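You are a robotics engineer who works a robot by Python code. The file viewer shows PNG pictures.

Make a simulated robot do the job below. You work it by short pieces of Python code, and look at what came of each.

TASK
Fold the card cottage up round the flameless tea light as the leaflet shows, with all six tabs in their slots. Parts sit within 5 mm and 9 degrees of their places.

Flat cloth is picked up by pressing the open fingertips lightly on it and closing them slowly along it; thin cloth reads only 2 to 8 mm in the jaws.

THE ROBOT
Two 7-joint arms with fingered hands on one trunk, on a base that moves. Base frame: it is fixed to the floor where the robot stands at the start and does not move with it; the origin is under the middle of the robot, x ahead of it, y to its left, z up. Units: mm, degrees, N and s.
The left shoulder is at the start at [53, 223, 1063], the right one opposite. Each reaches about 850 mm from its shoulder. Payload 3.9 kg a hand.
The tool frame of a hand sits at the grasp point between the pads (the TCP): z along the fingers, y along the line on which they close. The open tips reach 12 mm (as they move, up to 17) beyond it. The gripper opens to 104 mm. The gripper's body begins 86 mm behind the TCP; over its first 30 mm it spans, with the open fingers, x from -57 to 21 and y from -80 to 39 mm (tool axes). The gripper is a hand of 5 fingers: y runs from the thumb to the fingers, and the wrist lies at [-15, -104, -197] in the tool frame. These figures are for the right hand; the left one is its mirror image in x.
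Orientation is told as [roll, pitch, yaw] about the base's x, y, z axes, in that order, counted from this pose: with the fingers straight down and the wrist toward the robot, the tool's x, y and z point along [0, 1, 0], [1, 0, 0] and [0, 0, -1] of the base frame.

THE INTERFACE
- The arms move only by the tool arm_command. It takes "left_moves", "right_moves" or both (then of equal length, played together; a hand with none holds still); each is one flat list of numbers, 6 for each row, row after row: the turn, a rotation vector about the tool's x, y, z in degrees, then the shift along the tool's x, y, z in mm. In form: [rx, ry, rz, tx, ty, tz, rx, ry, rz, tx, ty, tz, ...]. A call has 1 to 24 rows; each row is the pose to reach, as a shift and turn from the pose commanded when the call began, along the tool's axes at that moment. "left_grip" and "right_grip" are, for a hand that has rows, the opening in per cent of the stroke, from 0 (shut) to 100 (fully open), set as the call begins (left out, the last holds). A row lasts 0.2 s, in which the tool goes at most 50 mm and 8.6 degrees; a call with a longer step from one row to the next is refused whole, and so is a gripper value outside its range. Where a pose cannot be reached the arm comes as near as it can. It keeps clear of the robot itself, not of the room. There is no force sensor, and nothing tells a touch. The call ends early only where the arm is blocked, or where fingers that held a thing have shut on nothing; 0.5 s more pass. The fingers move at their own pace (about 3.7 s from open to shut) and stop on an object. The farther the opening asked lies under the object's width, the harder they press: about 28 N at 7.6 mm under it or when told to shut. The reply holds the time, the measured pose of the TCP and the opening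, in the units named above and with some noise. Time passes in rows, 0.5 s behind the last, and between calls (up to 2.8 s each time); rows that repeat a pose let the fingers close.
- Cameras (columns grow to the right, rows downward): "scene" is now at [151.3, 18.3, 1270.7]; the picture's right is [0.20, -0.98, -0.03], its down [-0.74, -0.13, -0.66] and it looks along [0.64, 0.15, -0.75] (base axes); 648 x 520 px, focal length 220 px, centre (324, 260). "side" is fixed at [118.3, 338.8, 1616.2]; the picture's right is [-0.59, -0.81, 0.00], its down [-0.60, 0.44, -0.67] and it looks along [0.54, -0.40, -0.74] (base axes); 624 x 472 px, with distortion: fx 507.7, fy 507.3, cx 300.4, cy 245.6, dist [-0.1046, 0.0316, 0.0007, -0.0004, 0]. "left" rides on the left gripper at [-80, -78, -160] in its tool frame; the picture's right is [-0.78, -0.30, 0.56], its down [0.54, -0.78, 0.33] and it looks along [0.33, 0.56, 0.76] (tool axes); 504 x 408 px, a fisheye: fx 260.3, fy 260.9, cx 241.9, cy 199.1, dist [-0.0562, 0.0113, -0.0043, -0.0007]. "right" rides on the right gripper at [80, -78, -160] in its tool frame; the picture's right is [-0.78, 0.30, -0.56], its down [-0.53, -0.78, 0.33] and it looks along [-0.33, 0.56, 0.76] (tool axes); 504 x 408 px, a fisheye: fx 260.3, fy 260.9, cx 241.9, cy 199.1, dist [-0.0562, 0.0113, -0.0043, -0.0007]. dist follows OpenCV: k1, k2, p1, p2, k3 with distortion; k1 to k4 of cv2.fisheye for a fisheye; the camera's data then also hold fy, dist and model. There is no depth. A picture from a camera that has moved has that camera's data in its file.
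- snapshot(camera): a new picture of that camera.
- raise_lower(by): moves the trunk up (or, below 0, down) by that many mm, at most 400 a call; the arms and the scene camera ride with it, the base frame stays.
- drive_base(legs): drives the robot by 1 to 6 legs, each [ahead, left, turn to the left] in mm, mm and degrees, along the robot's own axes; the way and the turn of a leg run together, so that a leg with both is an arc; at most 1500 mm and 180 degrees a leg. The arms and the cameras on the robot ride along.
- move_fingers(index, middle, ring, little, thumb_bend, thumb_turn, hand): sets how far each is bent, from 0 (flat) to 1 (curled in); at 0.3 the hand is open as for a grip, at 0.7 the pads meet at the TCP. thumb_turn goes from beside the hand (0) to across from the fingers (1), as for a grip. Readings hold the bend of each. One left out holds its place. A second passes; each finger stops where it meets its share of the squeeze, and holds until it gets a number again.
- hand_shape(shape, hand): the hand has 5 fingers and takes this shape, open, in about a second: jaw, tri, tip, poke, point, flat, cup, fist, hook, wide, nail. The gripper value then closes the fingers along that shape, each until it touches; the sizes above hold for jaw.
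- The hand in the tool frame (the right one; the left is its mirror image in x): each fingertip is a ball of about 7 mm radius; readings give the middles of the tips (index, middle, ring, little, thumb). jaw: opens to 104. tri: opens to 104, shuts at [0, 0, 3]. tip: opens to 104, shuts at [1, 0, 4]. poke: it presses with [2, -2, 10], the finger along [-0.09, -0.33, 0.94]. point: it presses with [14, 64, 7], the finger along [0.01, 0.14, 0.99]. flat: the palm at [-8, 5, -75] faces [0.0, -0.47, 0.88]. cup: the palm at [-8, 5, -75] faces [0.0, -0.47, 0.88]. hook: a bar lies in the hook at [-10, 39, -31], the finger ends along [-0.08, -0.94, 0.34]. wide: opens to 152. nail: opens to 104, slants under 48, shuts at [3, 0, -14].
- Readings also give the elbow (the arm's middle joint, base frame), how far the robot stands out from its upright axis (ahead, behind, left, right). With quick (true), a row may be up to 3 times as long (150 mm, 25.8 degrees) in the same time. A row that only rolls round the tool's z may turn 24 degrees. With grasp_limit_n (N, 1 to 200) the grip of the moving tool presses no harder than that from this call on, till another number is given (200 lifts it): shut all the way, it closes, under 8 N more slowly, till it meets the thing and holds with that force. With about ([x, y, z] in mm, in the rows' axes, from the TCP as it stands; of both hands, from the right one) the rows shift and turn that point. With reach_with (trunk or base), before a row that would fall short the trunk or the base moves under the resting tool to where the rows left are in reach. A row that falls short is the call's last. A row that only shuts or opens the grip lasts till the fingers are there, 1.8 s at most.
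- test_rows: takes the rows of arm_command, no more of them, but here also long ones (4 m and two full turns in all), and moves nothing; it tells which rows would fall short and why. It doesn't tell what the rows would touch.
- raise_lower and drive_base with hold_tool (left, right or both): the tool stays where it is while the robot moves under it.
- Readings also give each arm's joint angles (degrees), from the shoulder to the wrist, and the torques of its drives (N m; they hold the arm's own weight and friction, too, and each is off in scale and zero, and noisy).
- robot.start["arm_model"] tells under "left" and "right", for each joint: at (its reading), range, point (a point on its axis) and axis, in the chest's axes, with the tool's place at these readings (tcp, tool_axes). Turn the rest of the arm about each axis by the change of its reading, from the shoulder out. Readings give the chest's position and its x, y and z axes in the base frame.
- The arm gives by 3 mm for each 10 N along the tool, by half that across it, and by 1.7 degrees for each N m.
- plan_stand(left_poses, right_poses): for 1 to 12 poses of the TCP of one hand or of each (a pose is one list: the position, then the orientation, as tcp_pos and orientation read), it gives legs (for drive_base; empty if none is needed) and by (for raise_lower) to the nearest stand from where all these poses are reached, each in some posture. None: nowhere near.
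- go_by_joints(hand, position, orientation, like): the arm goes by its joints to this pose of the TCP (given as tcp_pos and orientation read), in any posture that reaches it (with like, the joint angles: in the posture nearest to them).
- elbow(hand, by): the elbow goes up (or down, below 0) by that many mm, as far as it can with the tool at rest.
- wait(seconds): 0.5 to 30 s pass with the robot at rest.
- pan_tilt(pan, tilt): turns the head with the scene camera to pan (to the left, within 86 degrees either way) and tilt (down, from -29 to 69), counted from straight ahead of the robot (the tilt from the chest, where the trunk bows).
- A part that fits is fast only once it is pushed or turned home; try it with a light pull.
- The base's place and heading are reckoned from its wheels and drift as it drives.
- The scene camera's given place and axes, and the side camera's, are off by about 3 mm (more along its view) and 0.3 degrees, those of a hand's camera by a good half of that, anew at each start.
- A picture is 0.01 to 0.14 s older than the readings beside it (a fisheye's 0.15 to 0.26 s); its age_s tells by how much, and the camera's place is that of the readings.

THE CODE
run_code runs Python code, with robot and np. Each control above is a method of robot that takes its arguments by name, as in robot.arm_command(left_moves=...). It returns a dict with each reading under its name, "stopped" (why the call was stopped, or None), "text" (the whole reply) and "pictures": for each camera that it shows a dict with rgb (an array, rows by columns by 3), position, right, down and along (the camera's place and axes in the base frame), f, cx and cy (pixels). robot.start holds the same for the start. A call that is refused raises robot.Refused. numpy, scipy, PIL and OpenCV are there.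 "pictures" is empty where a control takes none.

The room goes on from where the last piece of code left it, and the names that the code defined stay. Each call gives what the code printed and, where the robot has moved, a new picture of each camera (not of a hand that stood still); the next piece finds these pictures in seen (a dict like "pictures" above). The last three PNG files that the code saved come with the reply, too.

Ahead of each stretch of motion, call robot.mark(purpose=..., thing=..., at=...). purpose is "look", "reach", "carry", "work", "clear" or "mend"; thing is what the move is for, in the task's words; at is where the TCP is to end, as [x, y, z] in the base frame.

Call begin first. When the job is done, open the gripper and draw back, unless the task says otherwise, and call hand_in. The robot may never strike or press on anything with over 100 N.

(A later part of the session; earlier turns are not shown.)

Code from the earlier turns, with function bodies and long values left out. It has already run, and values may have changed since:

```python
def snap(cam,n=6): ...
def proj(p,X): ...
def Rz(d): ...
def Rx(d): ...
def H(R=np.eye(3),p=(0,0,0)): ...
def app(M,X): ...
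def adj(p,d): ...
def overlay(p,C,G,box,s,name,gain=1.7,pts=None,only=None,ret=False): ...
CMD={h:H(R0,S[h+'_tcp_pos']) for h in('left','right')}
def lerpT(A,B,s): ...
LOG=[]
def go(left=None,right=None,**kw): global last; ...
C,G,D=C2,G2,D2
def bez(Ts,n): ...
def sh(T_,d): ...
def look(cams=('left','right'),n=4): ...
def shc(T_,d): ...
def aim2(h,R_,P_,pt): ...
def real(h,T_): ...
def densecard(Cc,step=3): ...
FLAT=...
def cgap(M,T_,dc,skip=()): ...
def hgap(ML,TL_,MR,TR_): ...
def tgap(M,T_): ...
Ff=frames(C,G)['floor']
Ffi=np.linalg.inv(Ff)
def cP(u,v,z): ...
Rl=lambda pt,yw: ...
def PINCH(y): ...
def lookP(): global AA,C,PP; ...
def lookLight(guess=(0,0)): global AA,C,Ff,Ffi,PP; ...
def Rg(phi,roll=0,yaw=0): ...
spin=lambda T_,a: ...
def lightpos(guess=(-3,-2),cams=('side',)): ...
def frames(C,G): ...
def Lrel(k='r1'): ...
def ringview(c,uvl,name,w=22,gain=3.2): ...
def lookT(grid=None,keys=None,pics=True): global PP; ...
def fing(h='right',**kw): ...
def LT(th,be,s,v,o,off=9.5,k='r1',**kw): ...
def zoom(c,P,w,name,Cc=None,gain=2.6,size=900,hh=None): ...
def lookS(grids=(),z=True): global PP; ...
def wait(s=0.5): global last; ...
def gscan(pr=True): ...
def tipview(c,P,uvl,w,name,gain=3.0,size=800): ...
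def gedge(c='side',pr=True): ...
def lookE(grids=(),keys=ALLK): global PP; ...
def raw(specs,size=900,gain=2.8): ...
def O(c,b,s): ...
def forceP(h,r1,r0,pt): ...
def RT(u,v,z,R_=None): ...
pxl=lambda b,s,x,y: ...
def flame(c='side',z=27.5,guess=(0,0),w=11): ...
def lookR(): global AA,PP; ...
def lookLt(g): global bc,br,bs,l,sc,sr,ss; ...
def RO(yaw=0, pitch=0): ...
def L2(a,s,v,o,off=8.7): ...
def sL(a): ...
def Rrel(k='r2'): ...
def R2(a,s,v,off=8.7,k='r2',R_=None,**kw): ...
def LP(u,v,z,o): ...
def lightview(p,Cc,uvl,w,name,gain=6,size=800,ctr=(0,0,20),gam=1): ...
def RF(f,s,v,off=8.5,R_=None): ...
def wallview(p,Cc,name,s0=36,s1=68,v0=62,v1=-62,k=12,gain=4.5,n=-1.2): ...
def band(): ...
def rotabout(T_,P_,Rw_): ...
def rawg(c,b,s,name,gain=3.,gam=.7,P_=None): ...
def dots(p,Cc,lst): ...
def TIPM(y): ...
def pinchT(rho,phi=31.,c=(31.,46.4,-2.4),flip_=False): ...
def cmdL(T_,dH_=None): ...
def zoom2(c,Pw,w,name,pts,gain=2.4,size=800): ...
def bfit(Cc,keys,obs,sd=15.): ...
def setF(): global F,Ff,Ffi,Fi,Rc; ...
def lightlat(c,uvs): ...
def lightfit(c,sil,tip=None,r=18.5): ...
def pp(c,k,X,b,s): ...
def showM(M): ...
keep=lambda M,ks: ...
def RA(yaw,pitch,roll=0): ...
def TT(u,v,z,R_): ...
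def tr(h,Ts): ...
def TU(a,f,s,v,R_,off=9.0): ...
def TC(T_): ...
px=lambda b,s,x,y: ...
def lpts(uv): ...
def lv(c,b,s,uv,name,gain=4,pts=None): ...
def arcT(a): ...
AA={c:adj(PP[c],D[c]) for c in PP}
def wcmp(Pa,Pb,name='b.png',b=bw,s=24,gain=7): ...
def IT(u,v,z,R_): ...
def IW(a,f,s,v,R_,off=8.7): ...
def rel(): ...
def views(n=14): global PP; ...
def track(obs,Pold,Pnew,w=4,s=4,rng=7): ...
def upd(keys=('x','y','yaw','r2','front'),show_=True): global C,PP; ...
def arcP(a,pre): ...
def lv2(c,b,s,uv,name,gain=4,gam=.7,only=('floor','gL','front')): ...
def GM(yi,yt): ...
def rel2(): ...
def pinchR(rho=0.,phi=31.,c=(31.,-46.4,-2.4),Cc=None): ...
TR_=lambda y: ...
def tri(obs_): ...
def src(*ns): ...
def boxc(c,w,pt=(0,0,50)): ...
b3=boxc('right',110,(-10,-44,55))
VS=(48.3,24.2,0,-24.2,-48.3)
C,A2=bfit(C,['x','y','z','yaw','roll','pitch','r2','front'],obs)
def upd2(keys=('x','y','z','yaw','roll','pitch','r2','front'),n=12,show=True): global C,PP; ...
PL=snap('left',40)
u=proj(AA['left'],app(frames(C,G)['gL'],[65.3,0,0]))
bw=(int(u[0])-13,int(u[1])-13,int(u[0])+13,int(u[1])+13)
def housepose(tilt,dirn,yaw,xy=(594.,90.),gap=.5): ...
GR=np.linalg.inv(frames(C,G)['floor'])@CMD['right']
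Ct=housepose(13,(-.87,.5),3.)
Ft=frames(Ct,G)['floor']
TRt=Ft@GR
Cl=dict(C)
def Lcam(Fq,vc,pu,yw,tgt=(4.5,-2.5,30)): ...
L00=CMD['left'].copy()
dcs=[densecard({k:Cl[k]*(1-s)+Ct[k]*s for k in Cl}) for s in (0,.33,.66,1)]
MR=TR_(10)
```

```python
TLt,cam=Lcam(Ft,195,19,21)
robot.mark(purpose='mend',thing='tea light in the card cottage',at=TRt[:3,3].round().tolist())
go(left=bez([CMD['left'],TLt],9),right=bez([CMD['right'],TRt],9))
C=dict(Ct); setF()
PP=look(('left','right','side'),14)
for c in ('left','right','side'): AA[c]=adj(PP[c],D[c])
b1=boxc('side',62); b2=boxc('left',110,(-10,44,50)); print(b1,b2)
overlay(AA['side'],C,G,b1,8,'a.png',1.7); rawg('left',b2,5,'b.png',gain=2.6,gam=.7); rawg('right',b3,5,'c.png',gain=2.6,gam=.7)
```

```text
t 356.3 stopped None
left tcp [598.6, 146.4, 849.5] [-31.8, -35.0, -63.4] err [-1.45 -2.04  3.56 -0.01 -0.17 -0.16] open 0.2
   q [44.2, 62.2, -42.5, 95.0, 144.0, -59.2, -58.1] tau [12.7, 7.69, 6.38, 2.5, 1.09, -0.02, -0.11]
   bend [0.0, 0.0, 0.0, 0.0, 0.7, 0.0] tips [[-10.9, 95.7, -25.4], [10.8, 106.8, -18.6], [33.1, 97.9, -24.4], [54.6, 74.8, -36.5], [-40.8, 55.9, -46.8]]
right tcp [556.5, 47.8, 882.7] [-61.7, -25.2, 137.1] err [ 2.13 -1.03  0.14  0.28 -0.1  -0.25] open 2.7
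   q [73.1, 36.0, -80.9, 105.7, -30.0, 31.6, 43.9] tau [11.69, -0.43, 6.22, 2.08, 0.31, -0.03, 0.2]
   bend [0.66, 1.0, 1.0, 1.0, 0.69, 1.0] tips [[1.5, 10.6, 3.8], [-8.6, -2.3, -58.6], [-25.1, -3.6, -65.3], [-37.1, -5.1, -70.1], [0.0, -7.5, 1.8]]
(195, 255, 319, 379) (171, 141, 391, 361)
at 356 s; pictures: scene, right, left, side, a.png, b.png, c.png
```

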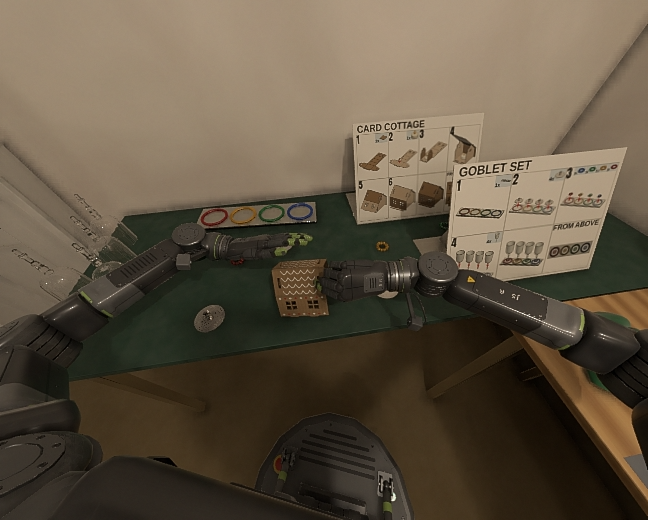

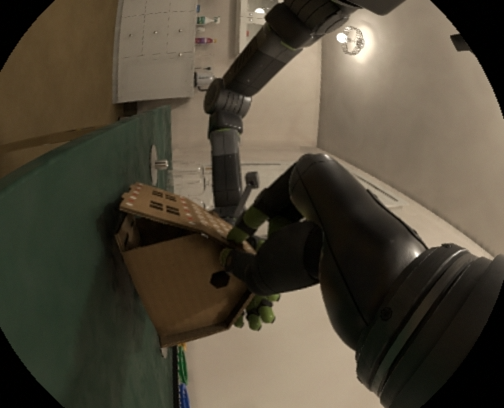

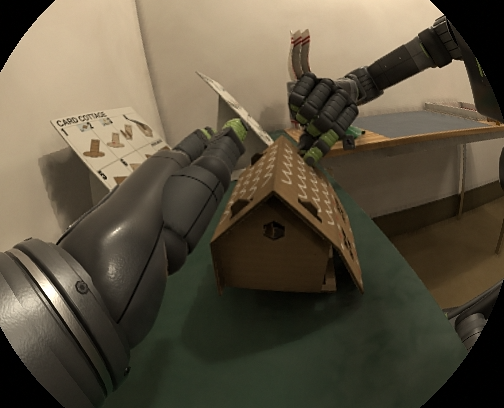

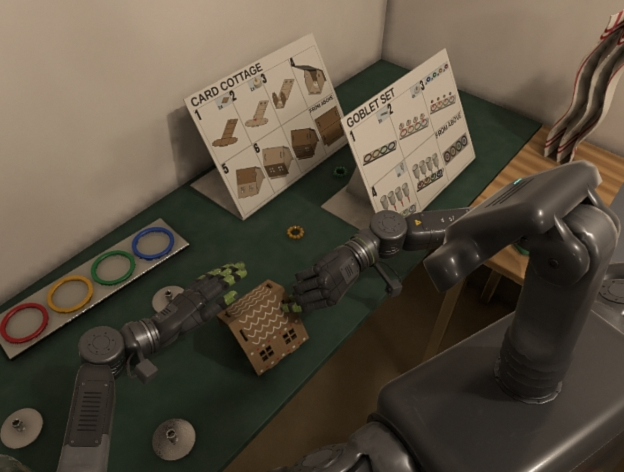

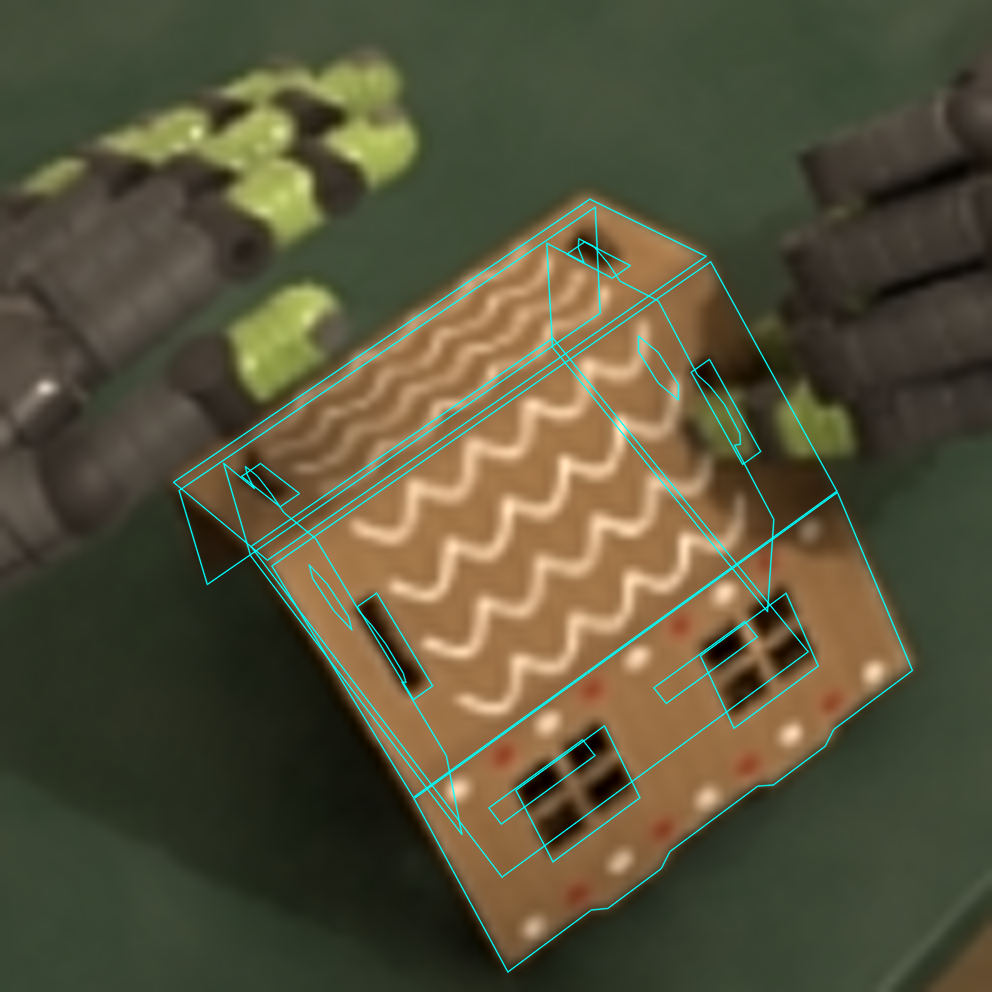

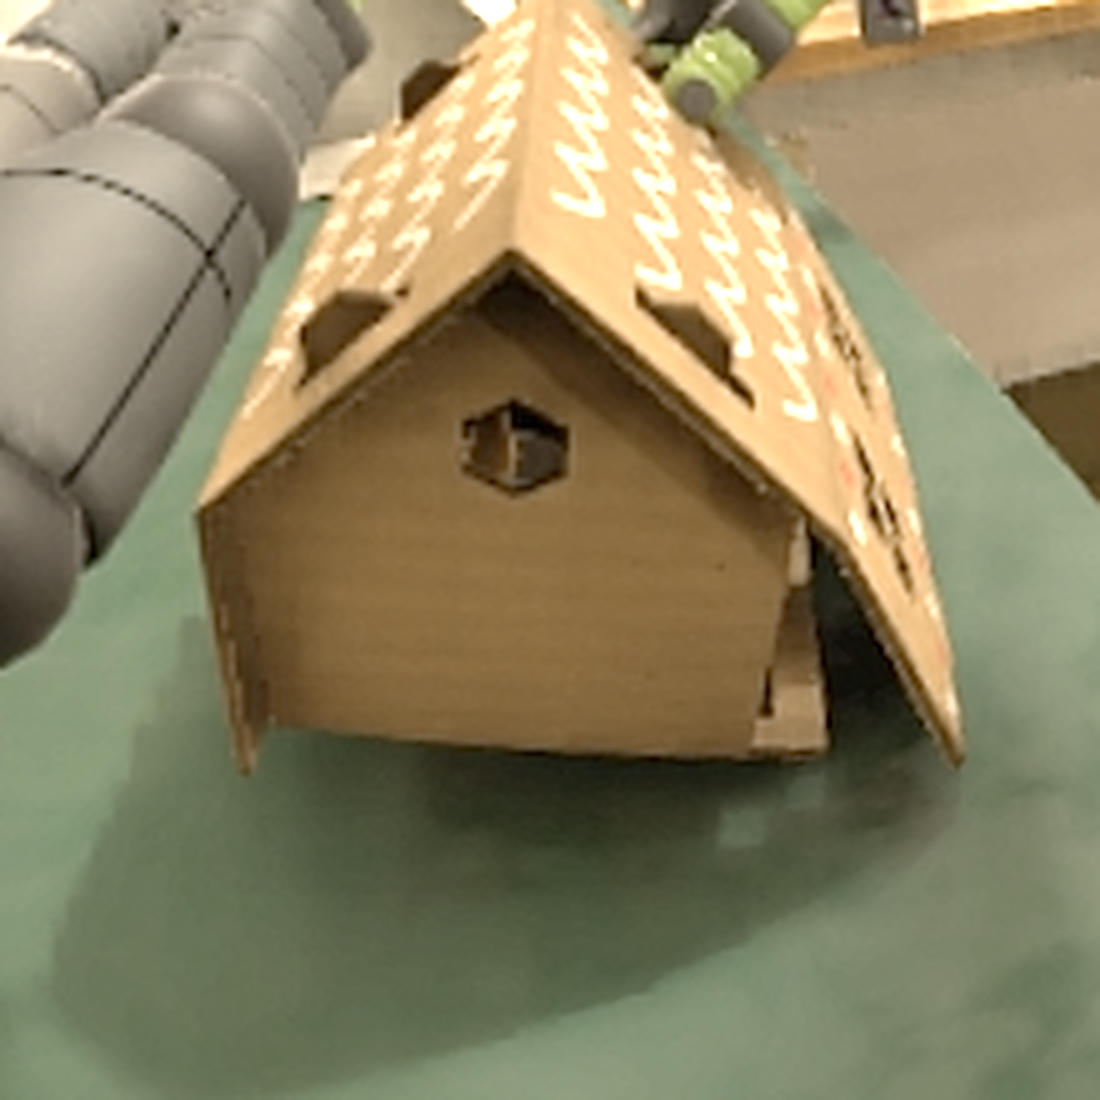

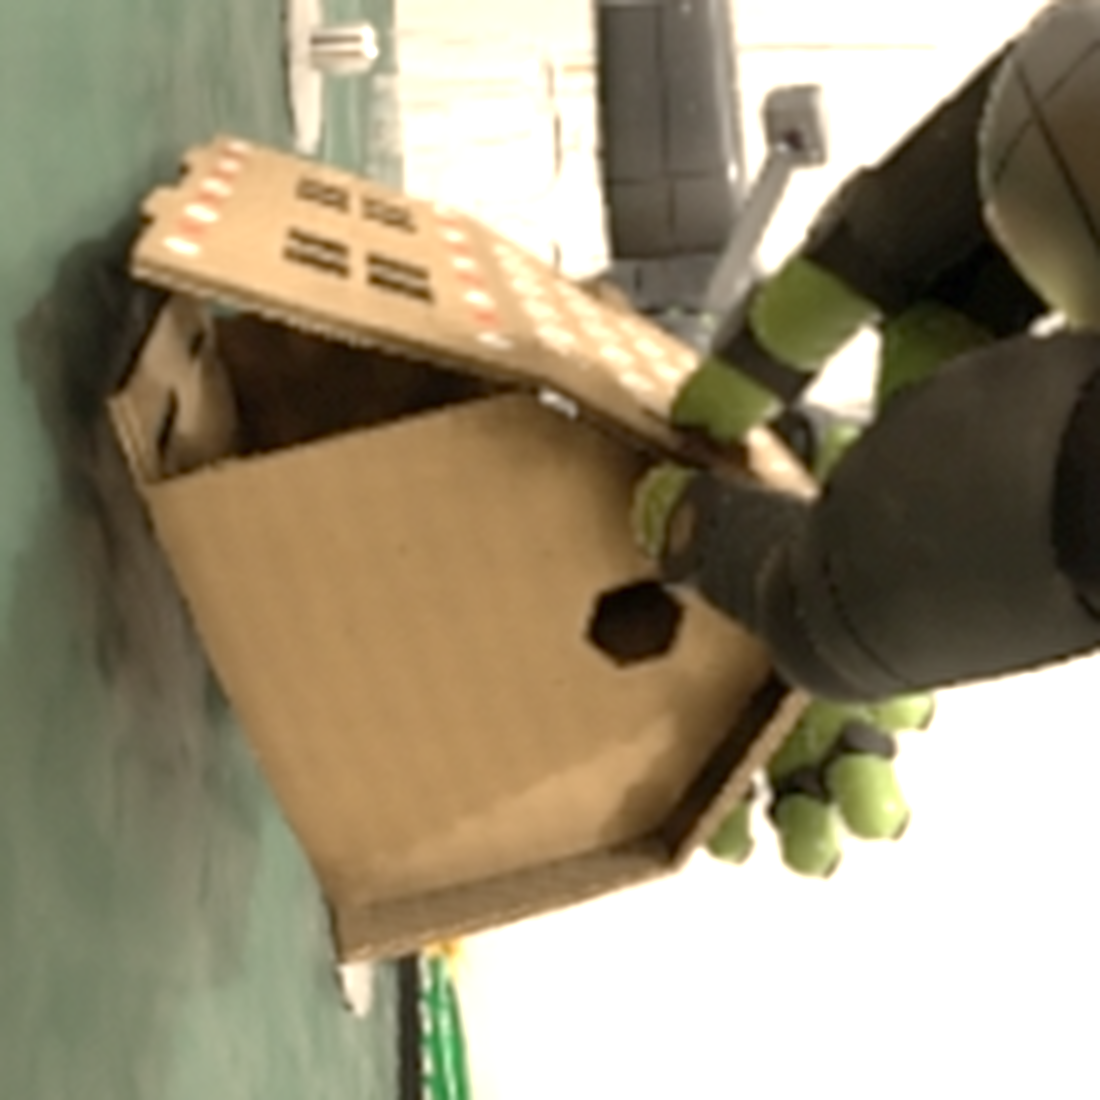

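```python
PP['left']=snap('left',40)
os_=O('side',b1,8); ol=O('left',b2,5); or_=O('right',b3,5)
obs=[os_('front',[6.7,v,-1.2],*p) for v,p in zip(VS,[(457,789),(548,722),(636,657),(724,593),(808,529)])]
obs+=[os_('front',[52.8,v,-1.2],*p) for v,p in zip(VS,[(533,927),(621,862),(707,798),(791,735),(874,672)])]
obs+=[ol('gL',[65.3,0,-1.2],515,448),ol('r1',[62.3,57.5,-0.],512,256),ol('front',[58.6,57.5,0],957,767),ol('floor',[-56.5,44.2,1.2],828,749),ol('back',[0,57.5,0],246,774),ol('r2',[62.3,57.5,0],840,548),ol('r1',[0,57.5,0],203,513)]
obs+=[or_('gR',[65.3,0,-1.2],635,623),or_('front',[58.6,-57.5,0],132,270),or_('front',[52.8,-48.3,-1.2],182,246),or_('front',[6.7,-48.3,-1.2],494,340),or_('floor',[-56.5,-44.2,0],118,399),or_('back',[0,-57.5,0],342,956)]
C,A2=bfit(C,['x','y','z','yaw','roll','pitch','r2','front'],obs); setF(); AA.update(A2)
OBS0=obs; PP0=dict(PP)
print(app(Ff,np.array([[-56.5,-44,-1.2],[-56.5,44,-1.2],[46,-57,0],[46,57,0]]))[:,2]-784.4, app(Ffi,np.array(AA['left']['position'])))
u=proj(AA['left'],app(frames(C,G)['gL'],[65.3,0,0])); bw=(int(u[0])-15,int(u[1])-15,int(u[0])+15,int(u[1])+15)
lv2('left',bw,25,(9,-5),'a.png',gain=5,only=('gL',))
overlay(AA['left'],C,G,b2,5,'b.png',2.8)
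```

```text
{'x': 592.2, 'y': 89.8, 'z': 802.4, 'yaw': 3.1, 'roll': -6.9, 'pitch': -10.9, 'r2': 88.0, 'front': 15.2} [ 0.1 -0.1 -0.1  0.1  0.   0.1 -0.   0.1  0.2  0.2 -0.  -0.1 -0.2 -0.1 -0.2 -0.2 -0.1 -0.2 -0.2 -0.1  0.6  1.7  0.2 -0.5 -0.   0.2 -0.5  0.2  0.4 -0.2 -0.4
 -1.2 -0.3  0.1 -0.8 -1.   0.1 -1.3  0.4  1.2  0.4  0.9 -0.7 -0.4  0.5  0.5]
[11.23  0.88 33.39 19.99] [-10.32 191.73 178.22]
at 356 s; pictures: a.png, b.png
```

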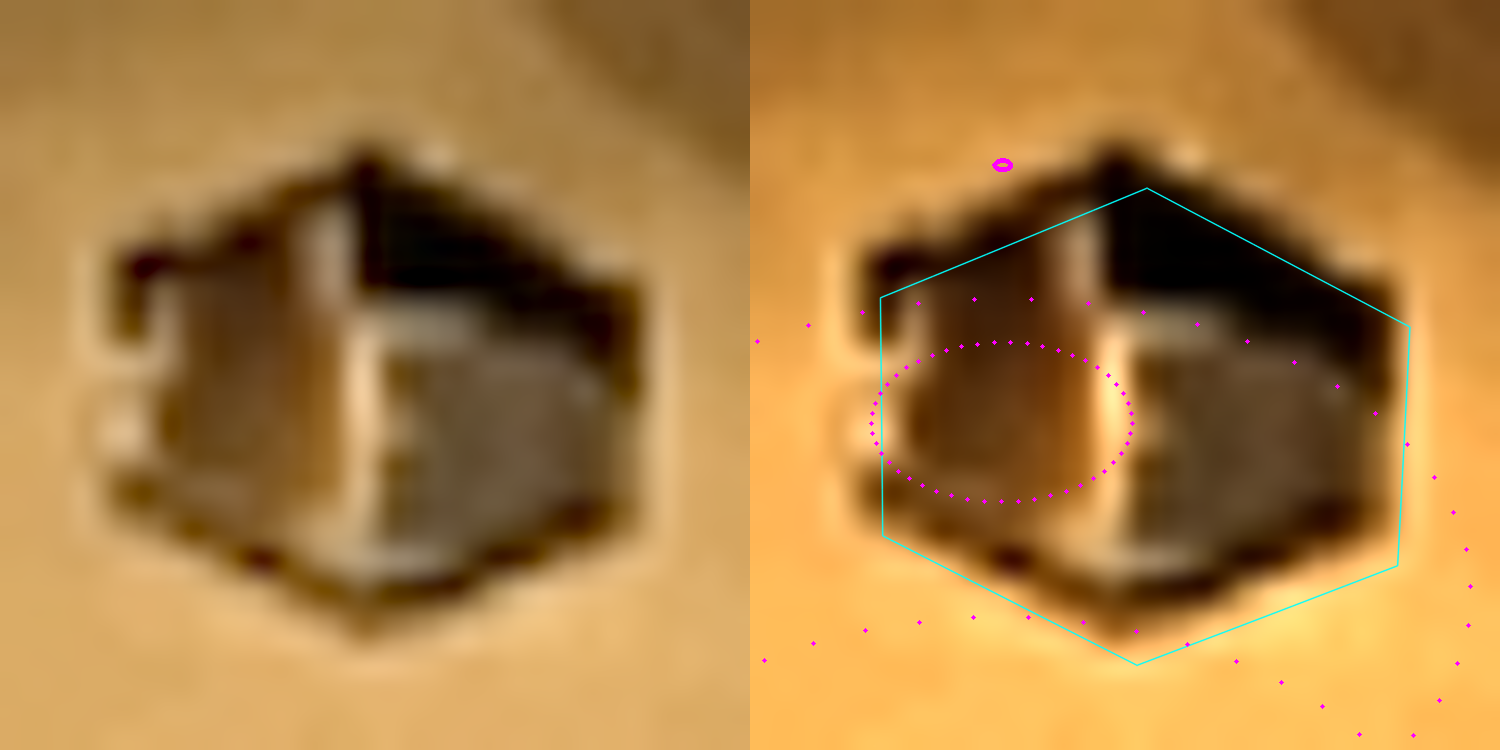

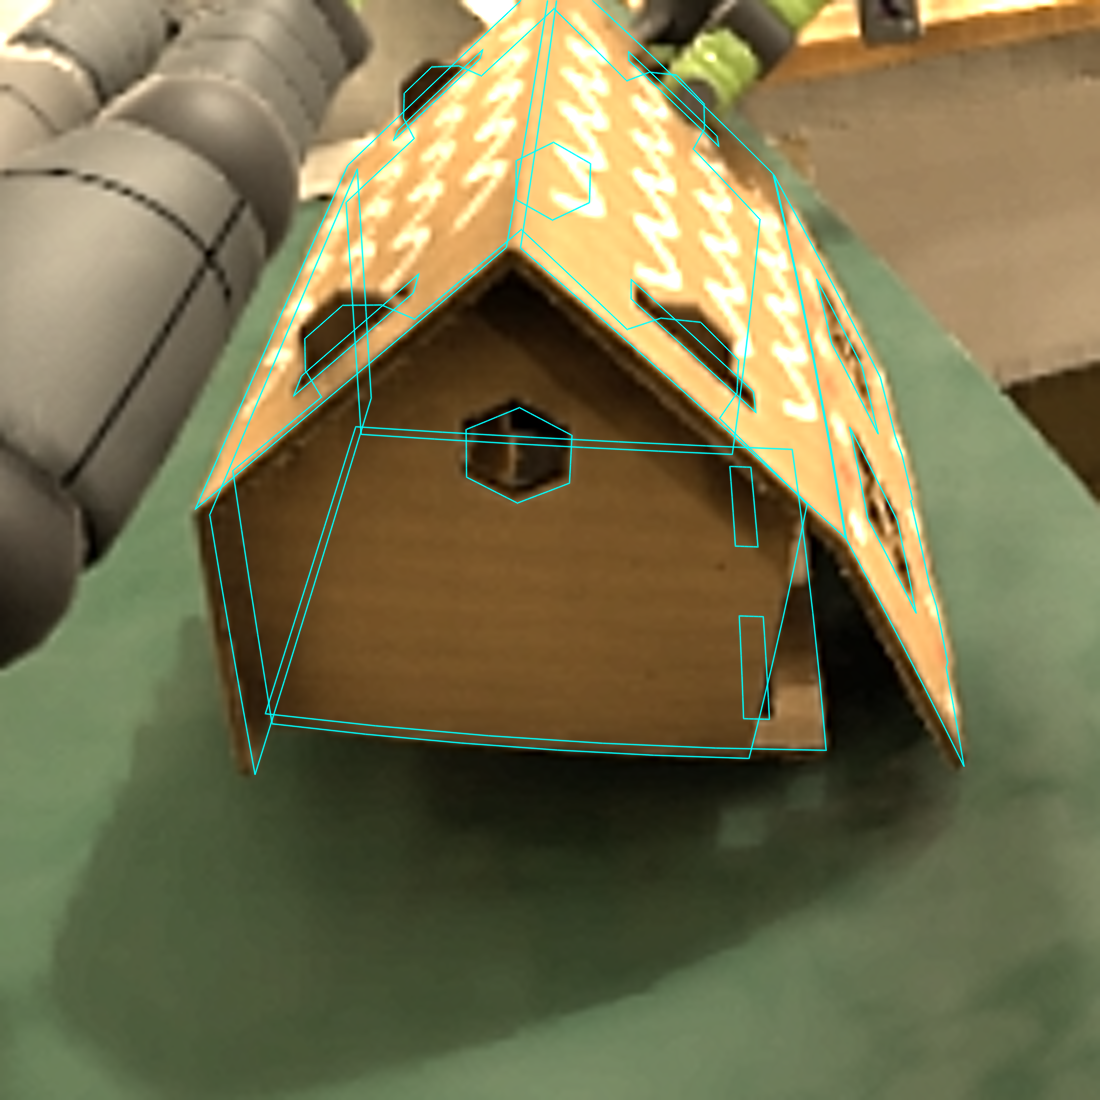

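```python
def jog(A,dirn=(-.89,.45),Tb=None,lb=None):
    d=np.array(list(dirn)+[0.]); d/=np.linalg.norm(d); Tb=CMD['right'] if Tb is None else Tb
    pre=[] if Tb is CMD['right'] else [lerpT(CMD['right'],Tb,.5),Tb]
    import io,contextlib
    with contextlib.redirect_stdout(io.StringIO()) as f_: go(right=pre+[shc(Tb,d*A),Tb],left=None if lb is None else [lerpT(CMD['left'],lb,.5),lb])
    print('\n'.join(f_.getvalue().split('\n')[i] for i in (0,4,6)))
def seelight(uv):
    upd2(show=False,n=10); PL=snap('left',30); AA['left']['rgb']=PL['rgb']
    u=proj(AA['left'],app(frames(C,G)['gL'],[65.3,0,0])); b=(int(u[0])-15,int(u[1])-15,int(u[0])+15,int(u[1])+15)
    lv2('left',b,25,uv,'a.png',gain=5,only=('gL',)); return b
Tb=sh(CMD['right'],(0,0,2.5))
d=np.array([-.89,.45,0])
go(right=[shc(Tb,d*20),Tb])
bw=seelight((9,-5))
```

```text
t 357.1 stopped None
left tcp [599.0, 146.5, 849.3] [-31.8, -34.8, -63.4] err [-1.05 -1.94  3.36  0.17 -0.08 -0.16] open 0.2
   q [44.3, 62.1, -42.5, 94.9, 144.0, -59.2, -58.1] tau [12.2, 8.42, 6.61, 3.07, 1.16, 0.1, -0.13]
   bend [0.0, 0.0, 0.0, 0.0, 0.7, 0.0] tips [[-10.9, 95.7, -25.4], [10.8, 106.8, -18.6], [33.1, 97.9, -24.4], [54.6, 74.8, -36.5], [-40.8, 55.9, -46.8]]
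right tcp [556.1, 48.0, 884.3] [-61.6, -25.3, 137.2] err [ 1.73 -0.83 -0.76  0.28  0.04 -0.11] open 2.7
   q [73.3, 36.3, -80.8, 106.0, -29.9, 31.6, 44.1] tau [11.23, -0.41, 6.2, 2.41, 0.27, -0.09, 0.17]
   bend [0.67, 1.0, 1.0, 1.0, 0.69, 1.0] tips [[1.5, 10.6, 3.8], [-8.6, -2.3, -58.6], [-25.1, -3.6, -65.3], [-37.1, -5.1, -70.1], [0.0, -7.5, 1.8]]
20 pts, max 1.4 {'x': 591.7, 'y': 88.3, 'z': 804.6, 'yaw': 2.9, 'roll': -6.9, 'pitch': -11.1, 'r2': 87.7, 'front': 15.5}
at 357 s; pictures: scene, side, a.png
```

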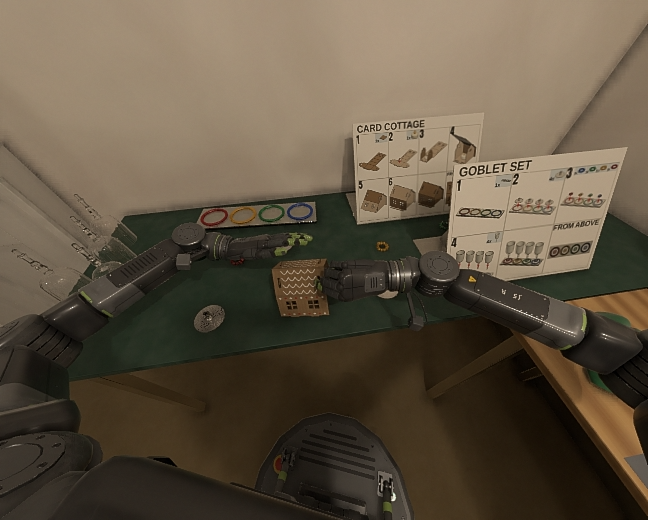

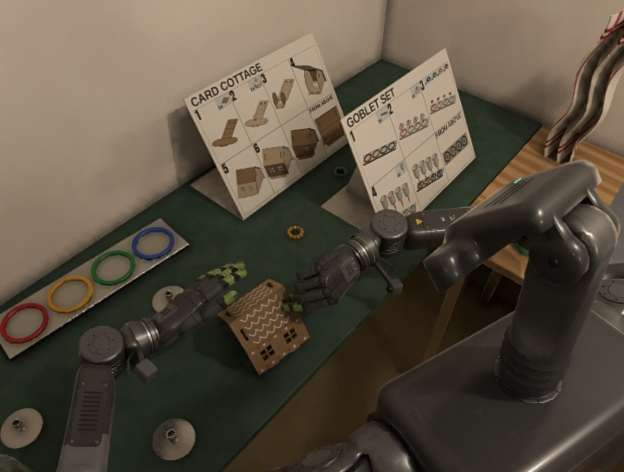

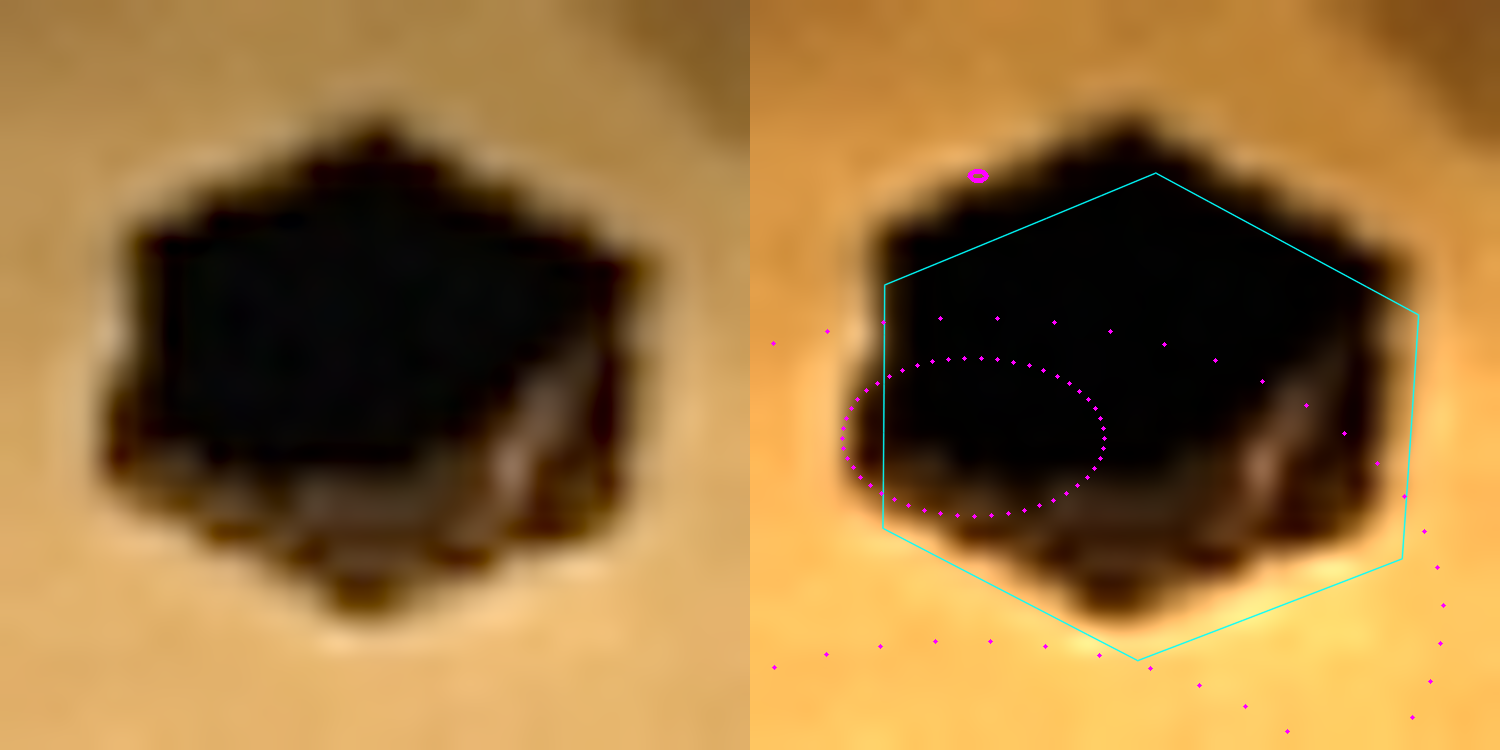

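```python
upd2(show=False,n=14); PL=snap('left',50); AA['left']['rgb']=PL['rgb']
lv2('left',bw,25,(-6.5,3),'a.png',gain=9,gam=.6,only=('gL',))
rawg('left',b2,5,'b.png',gain=3,gam=.65); rawg('side',b1,8,'c.png',gain=3,gam=.65)
```

```text
20 pts, max 1.3 {'x': 591.7, 'y': 88.3, 'z': 804.6, 'yaw': 2.9, 'roll': -6.9, 'pitch': -11.2, 'r2': 87.8, 'front': 15.4}
at 357 s; pictures: a.png, b.png, c.png
```

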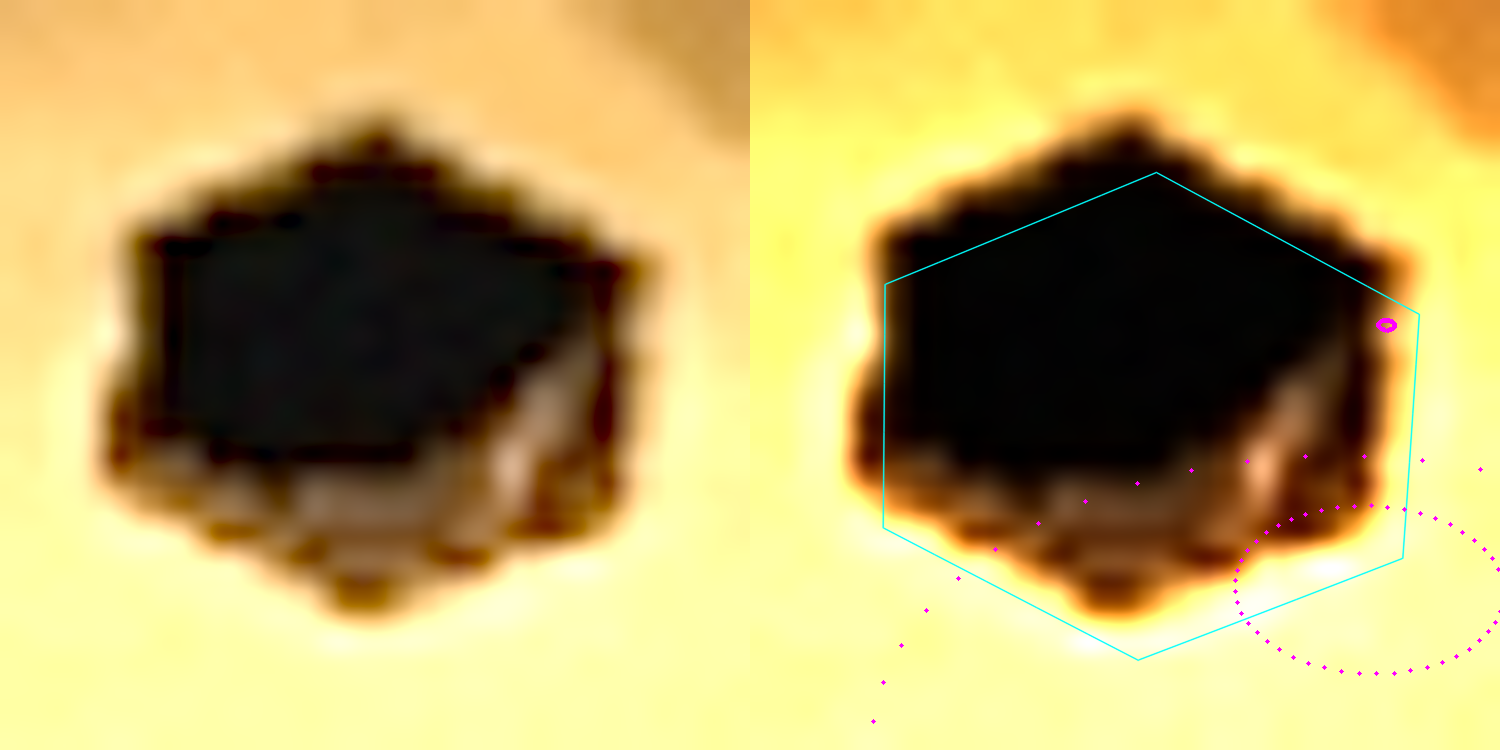

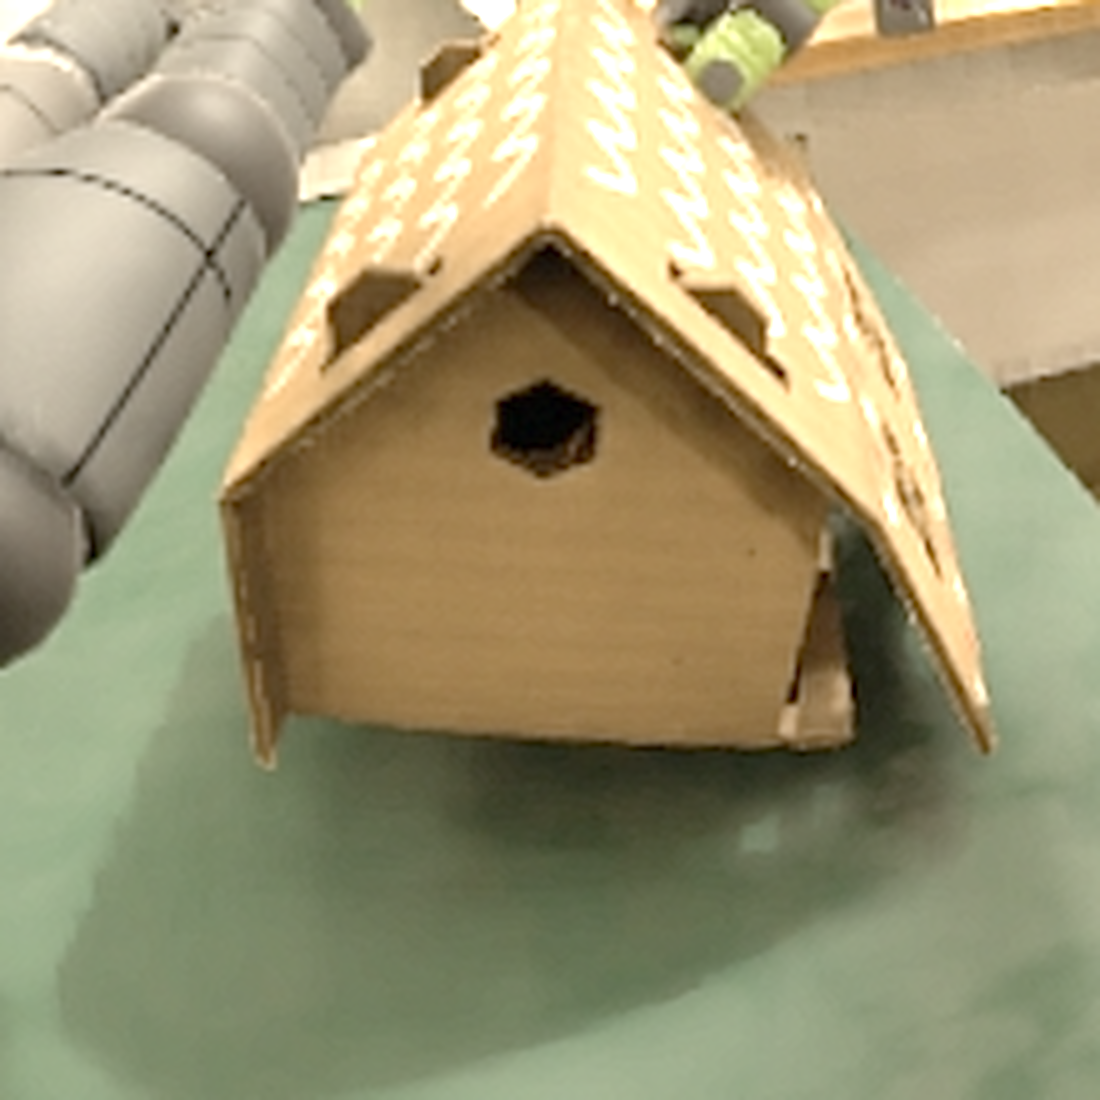

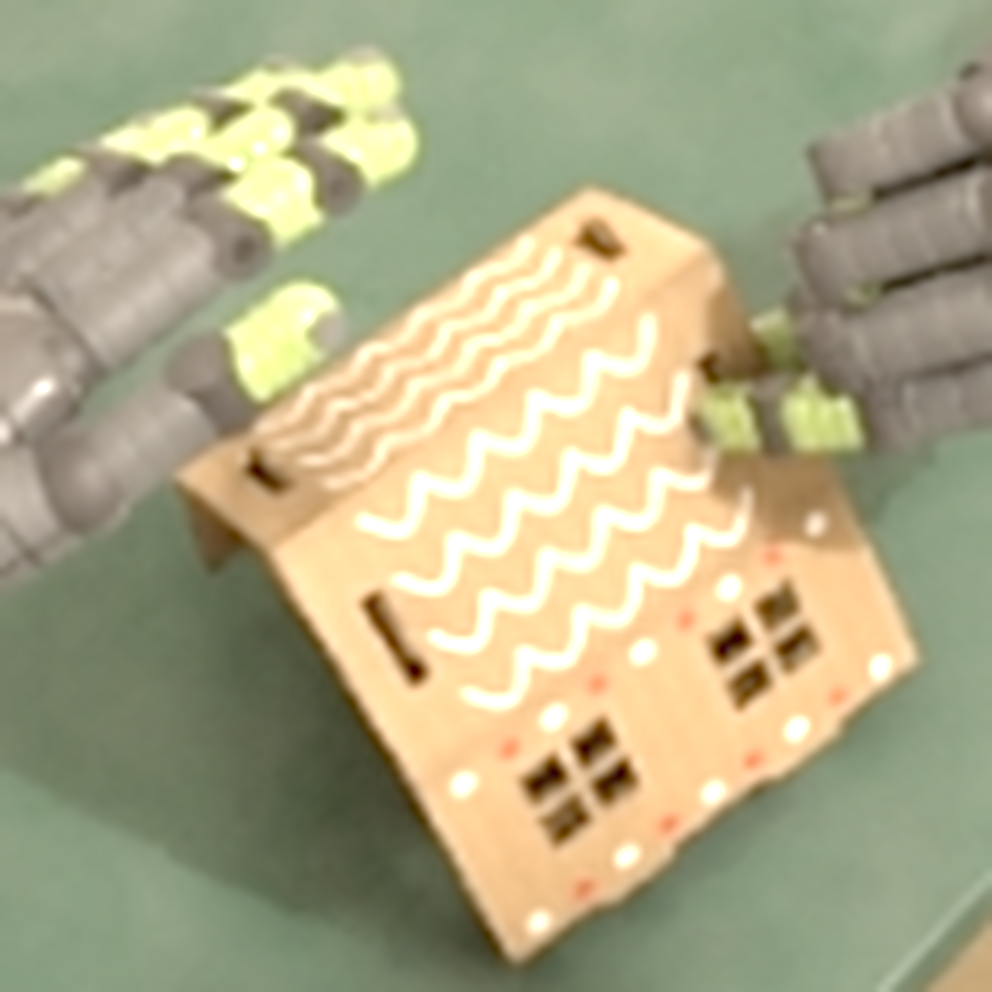

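```python
last=robot.wait(seconds=.5)
bw=seelight((-6.5,3)); lv2('left',bw,25,(-6.5,3),'a.png',gain=9,gam=.6,only=('gL',))
rawg('left',b2,5,'b.png',gain=3,gam=.65); rawg('right',b3,5,'c.png',gain=4,gam=.65)
```

```text
20 pts, max 1.3 {'x': 591.2, 'y': 88.9, 'z': 805.0, 'yaw': 3.1, 'roll': -7.0, 'pitch': -11.2, 'r2': 87.8, 'front': 15.2}
at 358 s; pictures: scene, side, a.png, b.png, c.png
```

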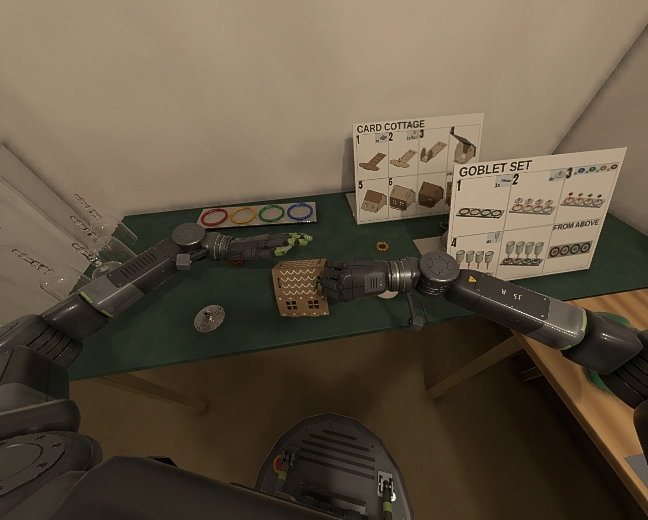

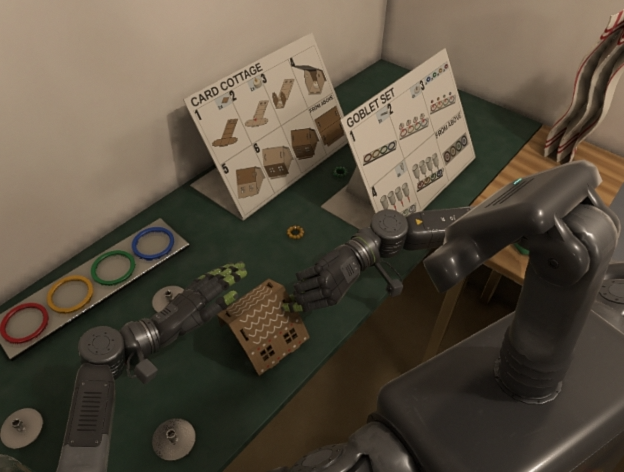

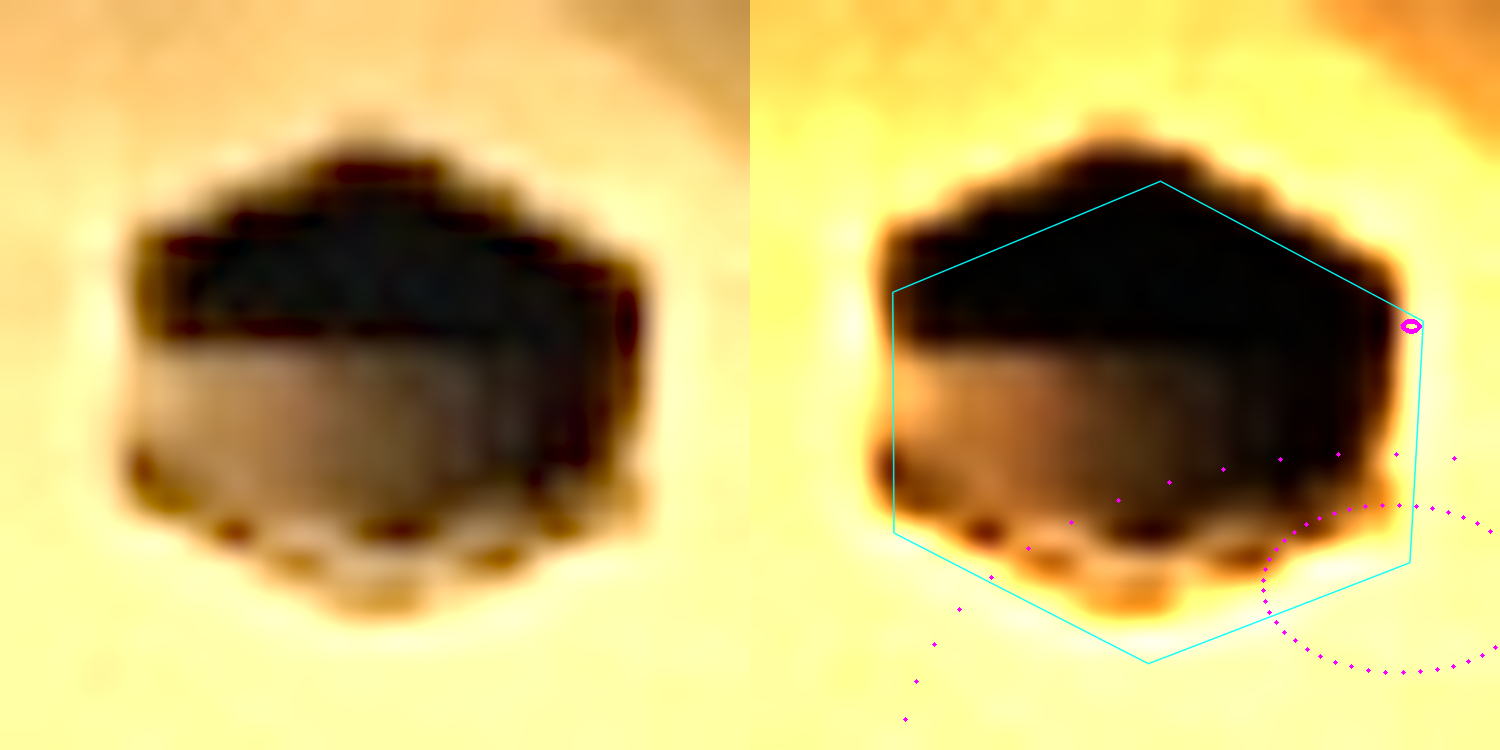

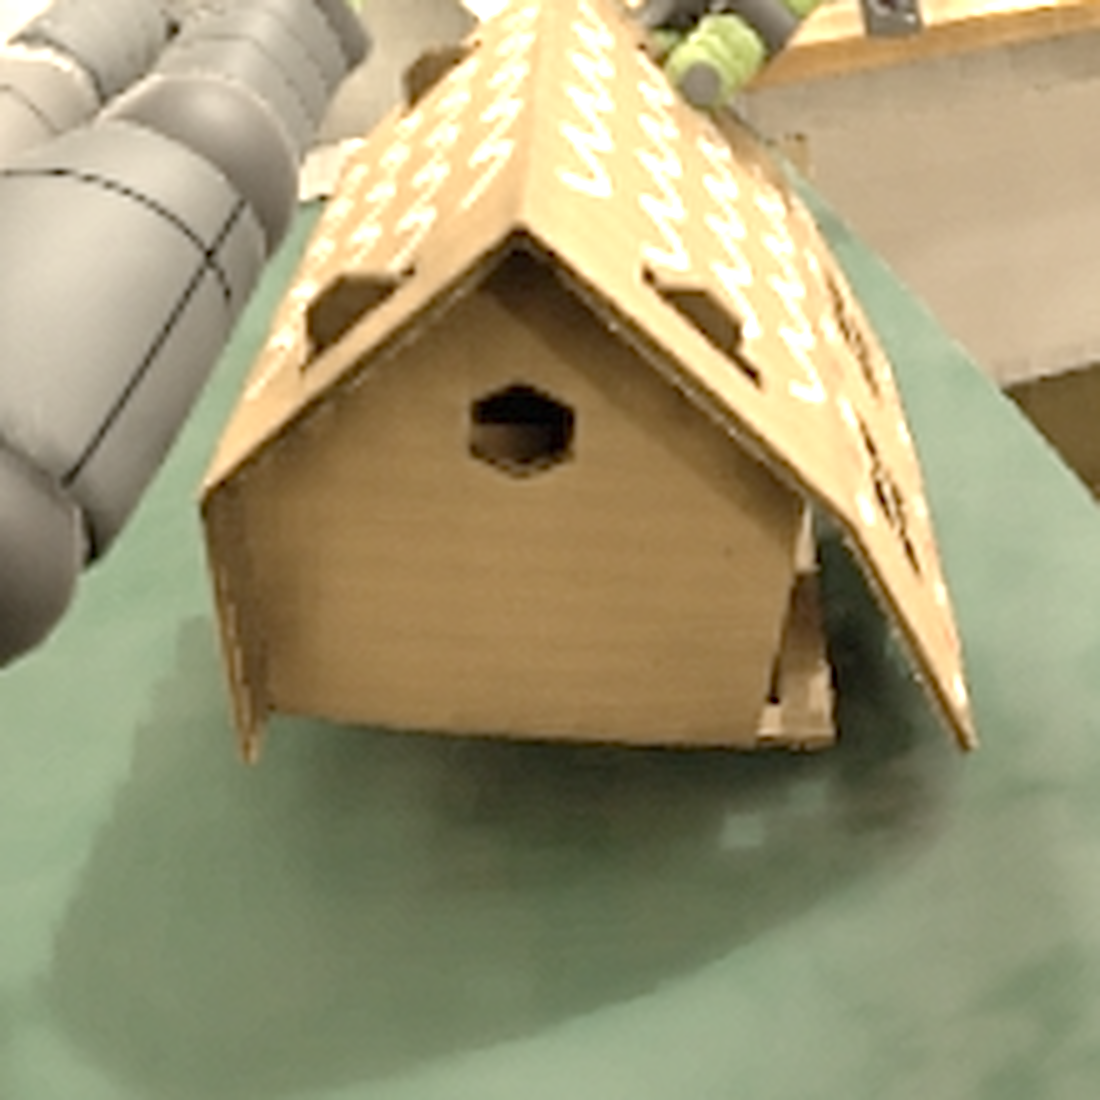

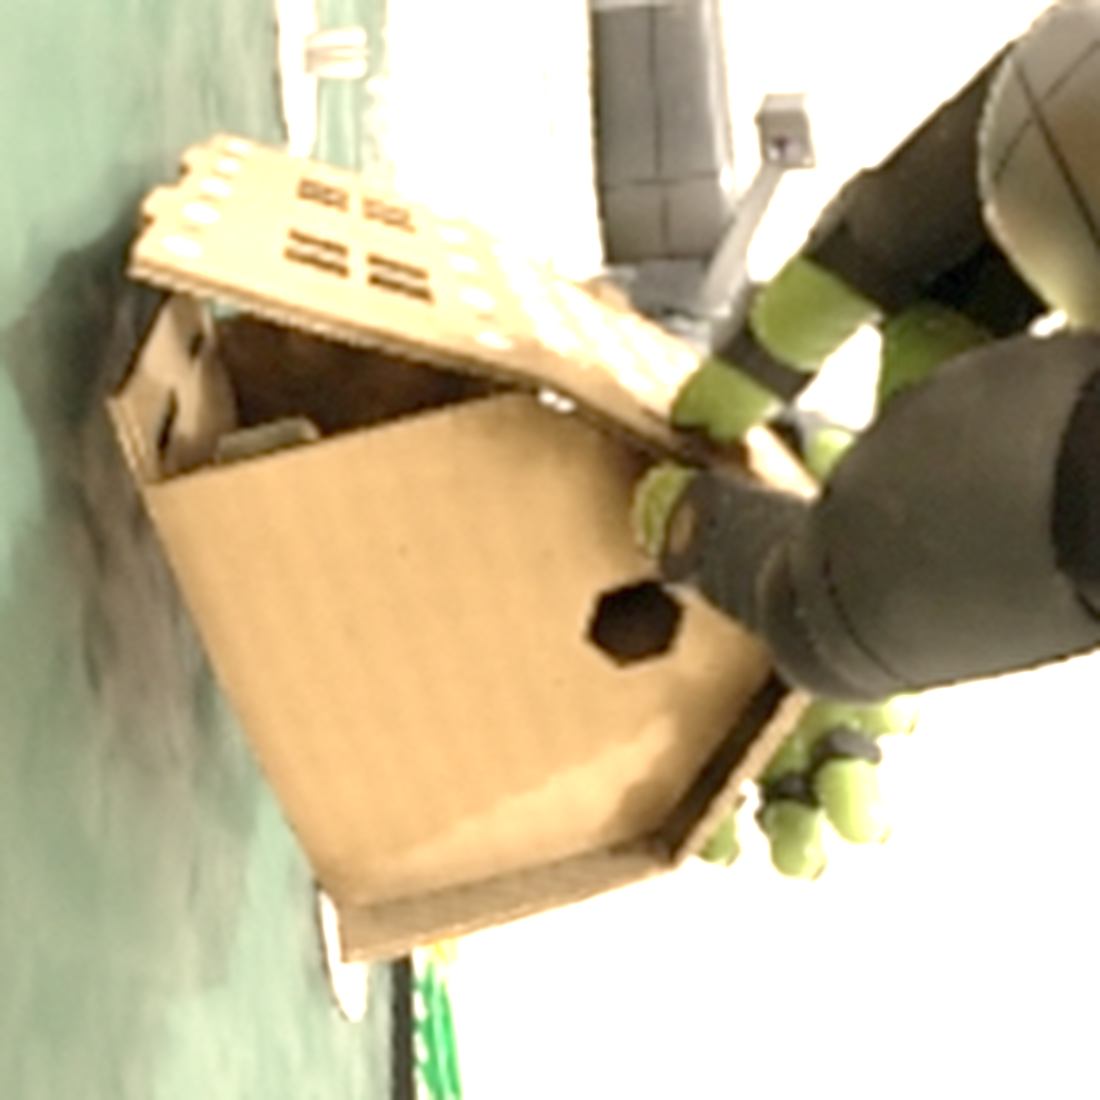

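```python
print(last['time'],[ (l[0]['time']) for l in LOG[-4:]])
AA['right']['rgb']=snap('right',40)['rgb']
bb=(125,225,170,260)
sil=[np.array([b3[0]+(x+.5)/5-.5,b3[1]+(y+.5)/5-.5]) for x,y in ((235,433),(295,417))]
lightfit('right',[(s_,1) for s_ in sil]); lightfit('right',[(s_,-1) for s_ in sil])
lv2('right',bb,16,(-14,8.5),'a.png',gain=8,only=('floor','gR'))
PS=snap('scene',40); AA['scene']=adj(PS,D['scene']); AA['scene']['rgb']=PS['rgb']
bsn=boxc('scene',30,(-50,0,35)); lv2('scene',bsn,13,(-14,8.5),'b.png',gain=4,only=('front',))
AA['side']['rgb']=snap('side',40)['rgb']; lv2('side',boxc('side',30,(-50,0,35)),13,(-14,8.5),'c.png',gain=4,only=('front',))
```

```text
357.6 [353.4, 354.1, 356.3, 357.1]
  n [-0.95  0.31] offset 12.31
  n [-0.95  0.31] offset 12.16
  n [-0.95  0.31] offset 49.31
  n [-0.95  0.31] offset 49.16
at 358 s; pictures: a.png, b.png, c.png
```

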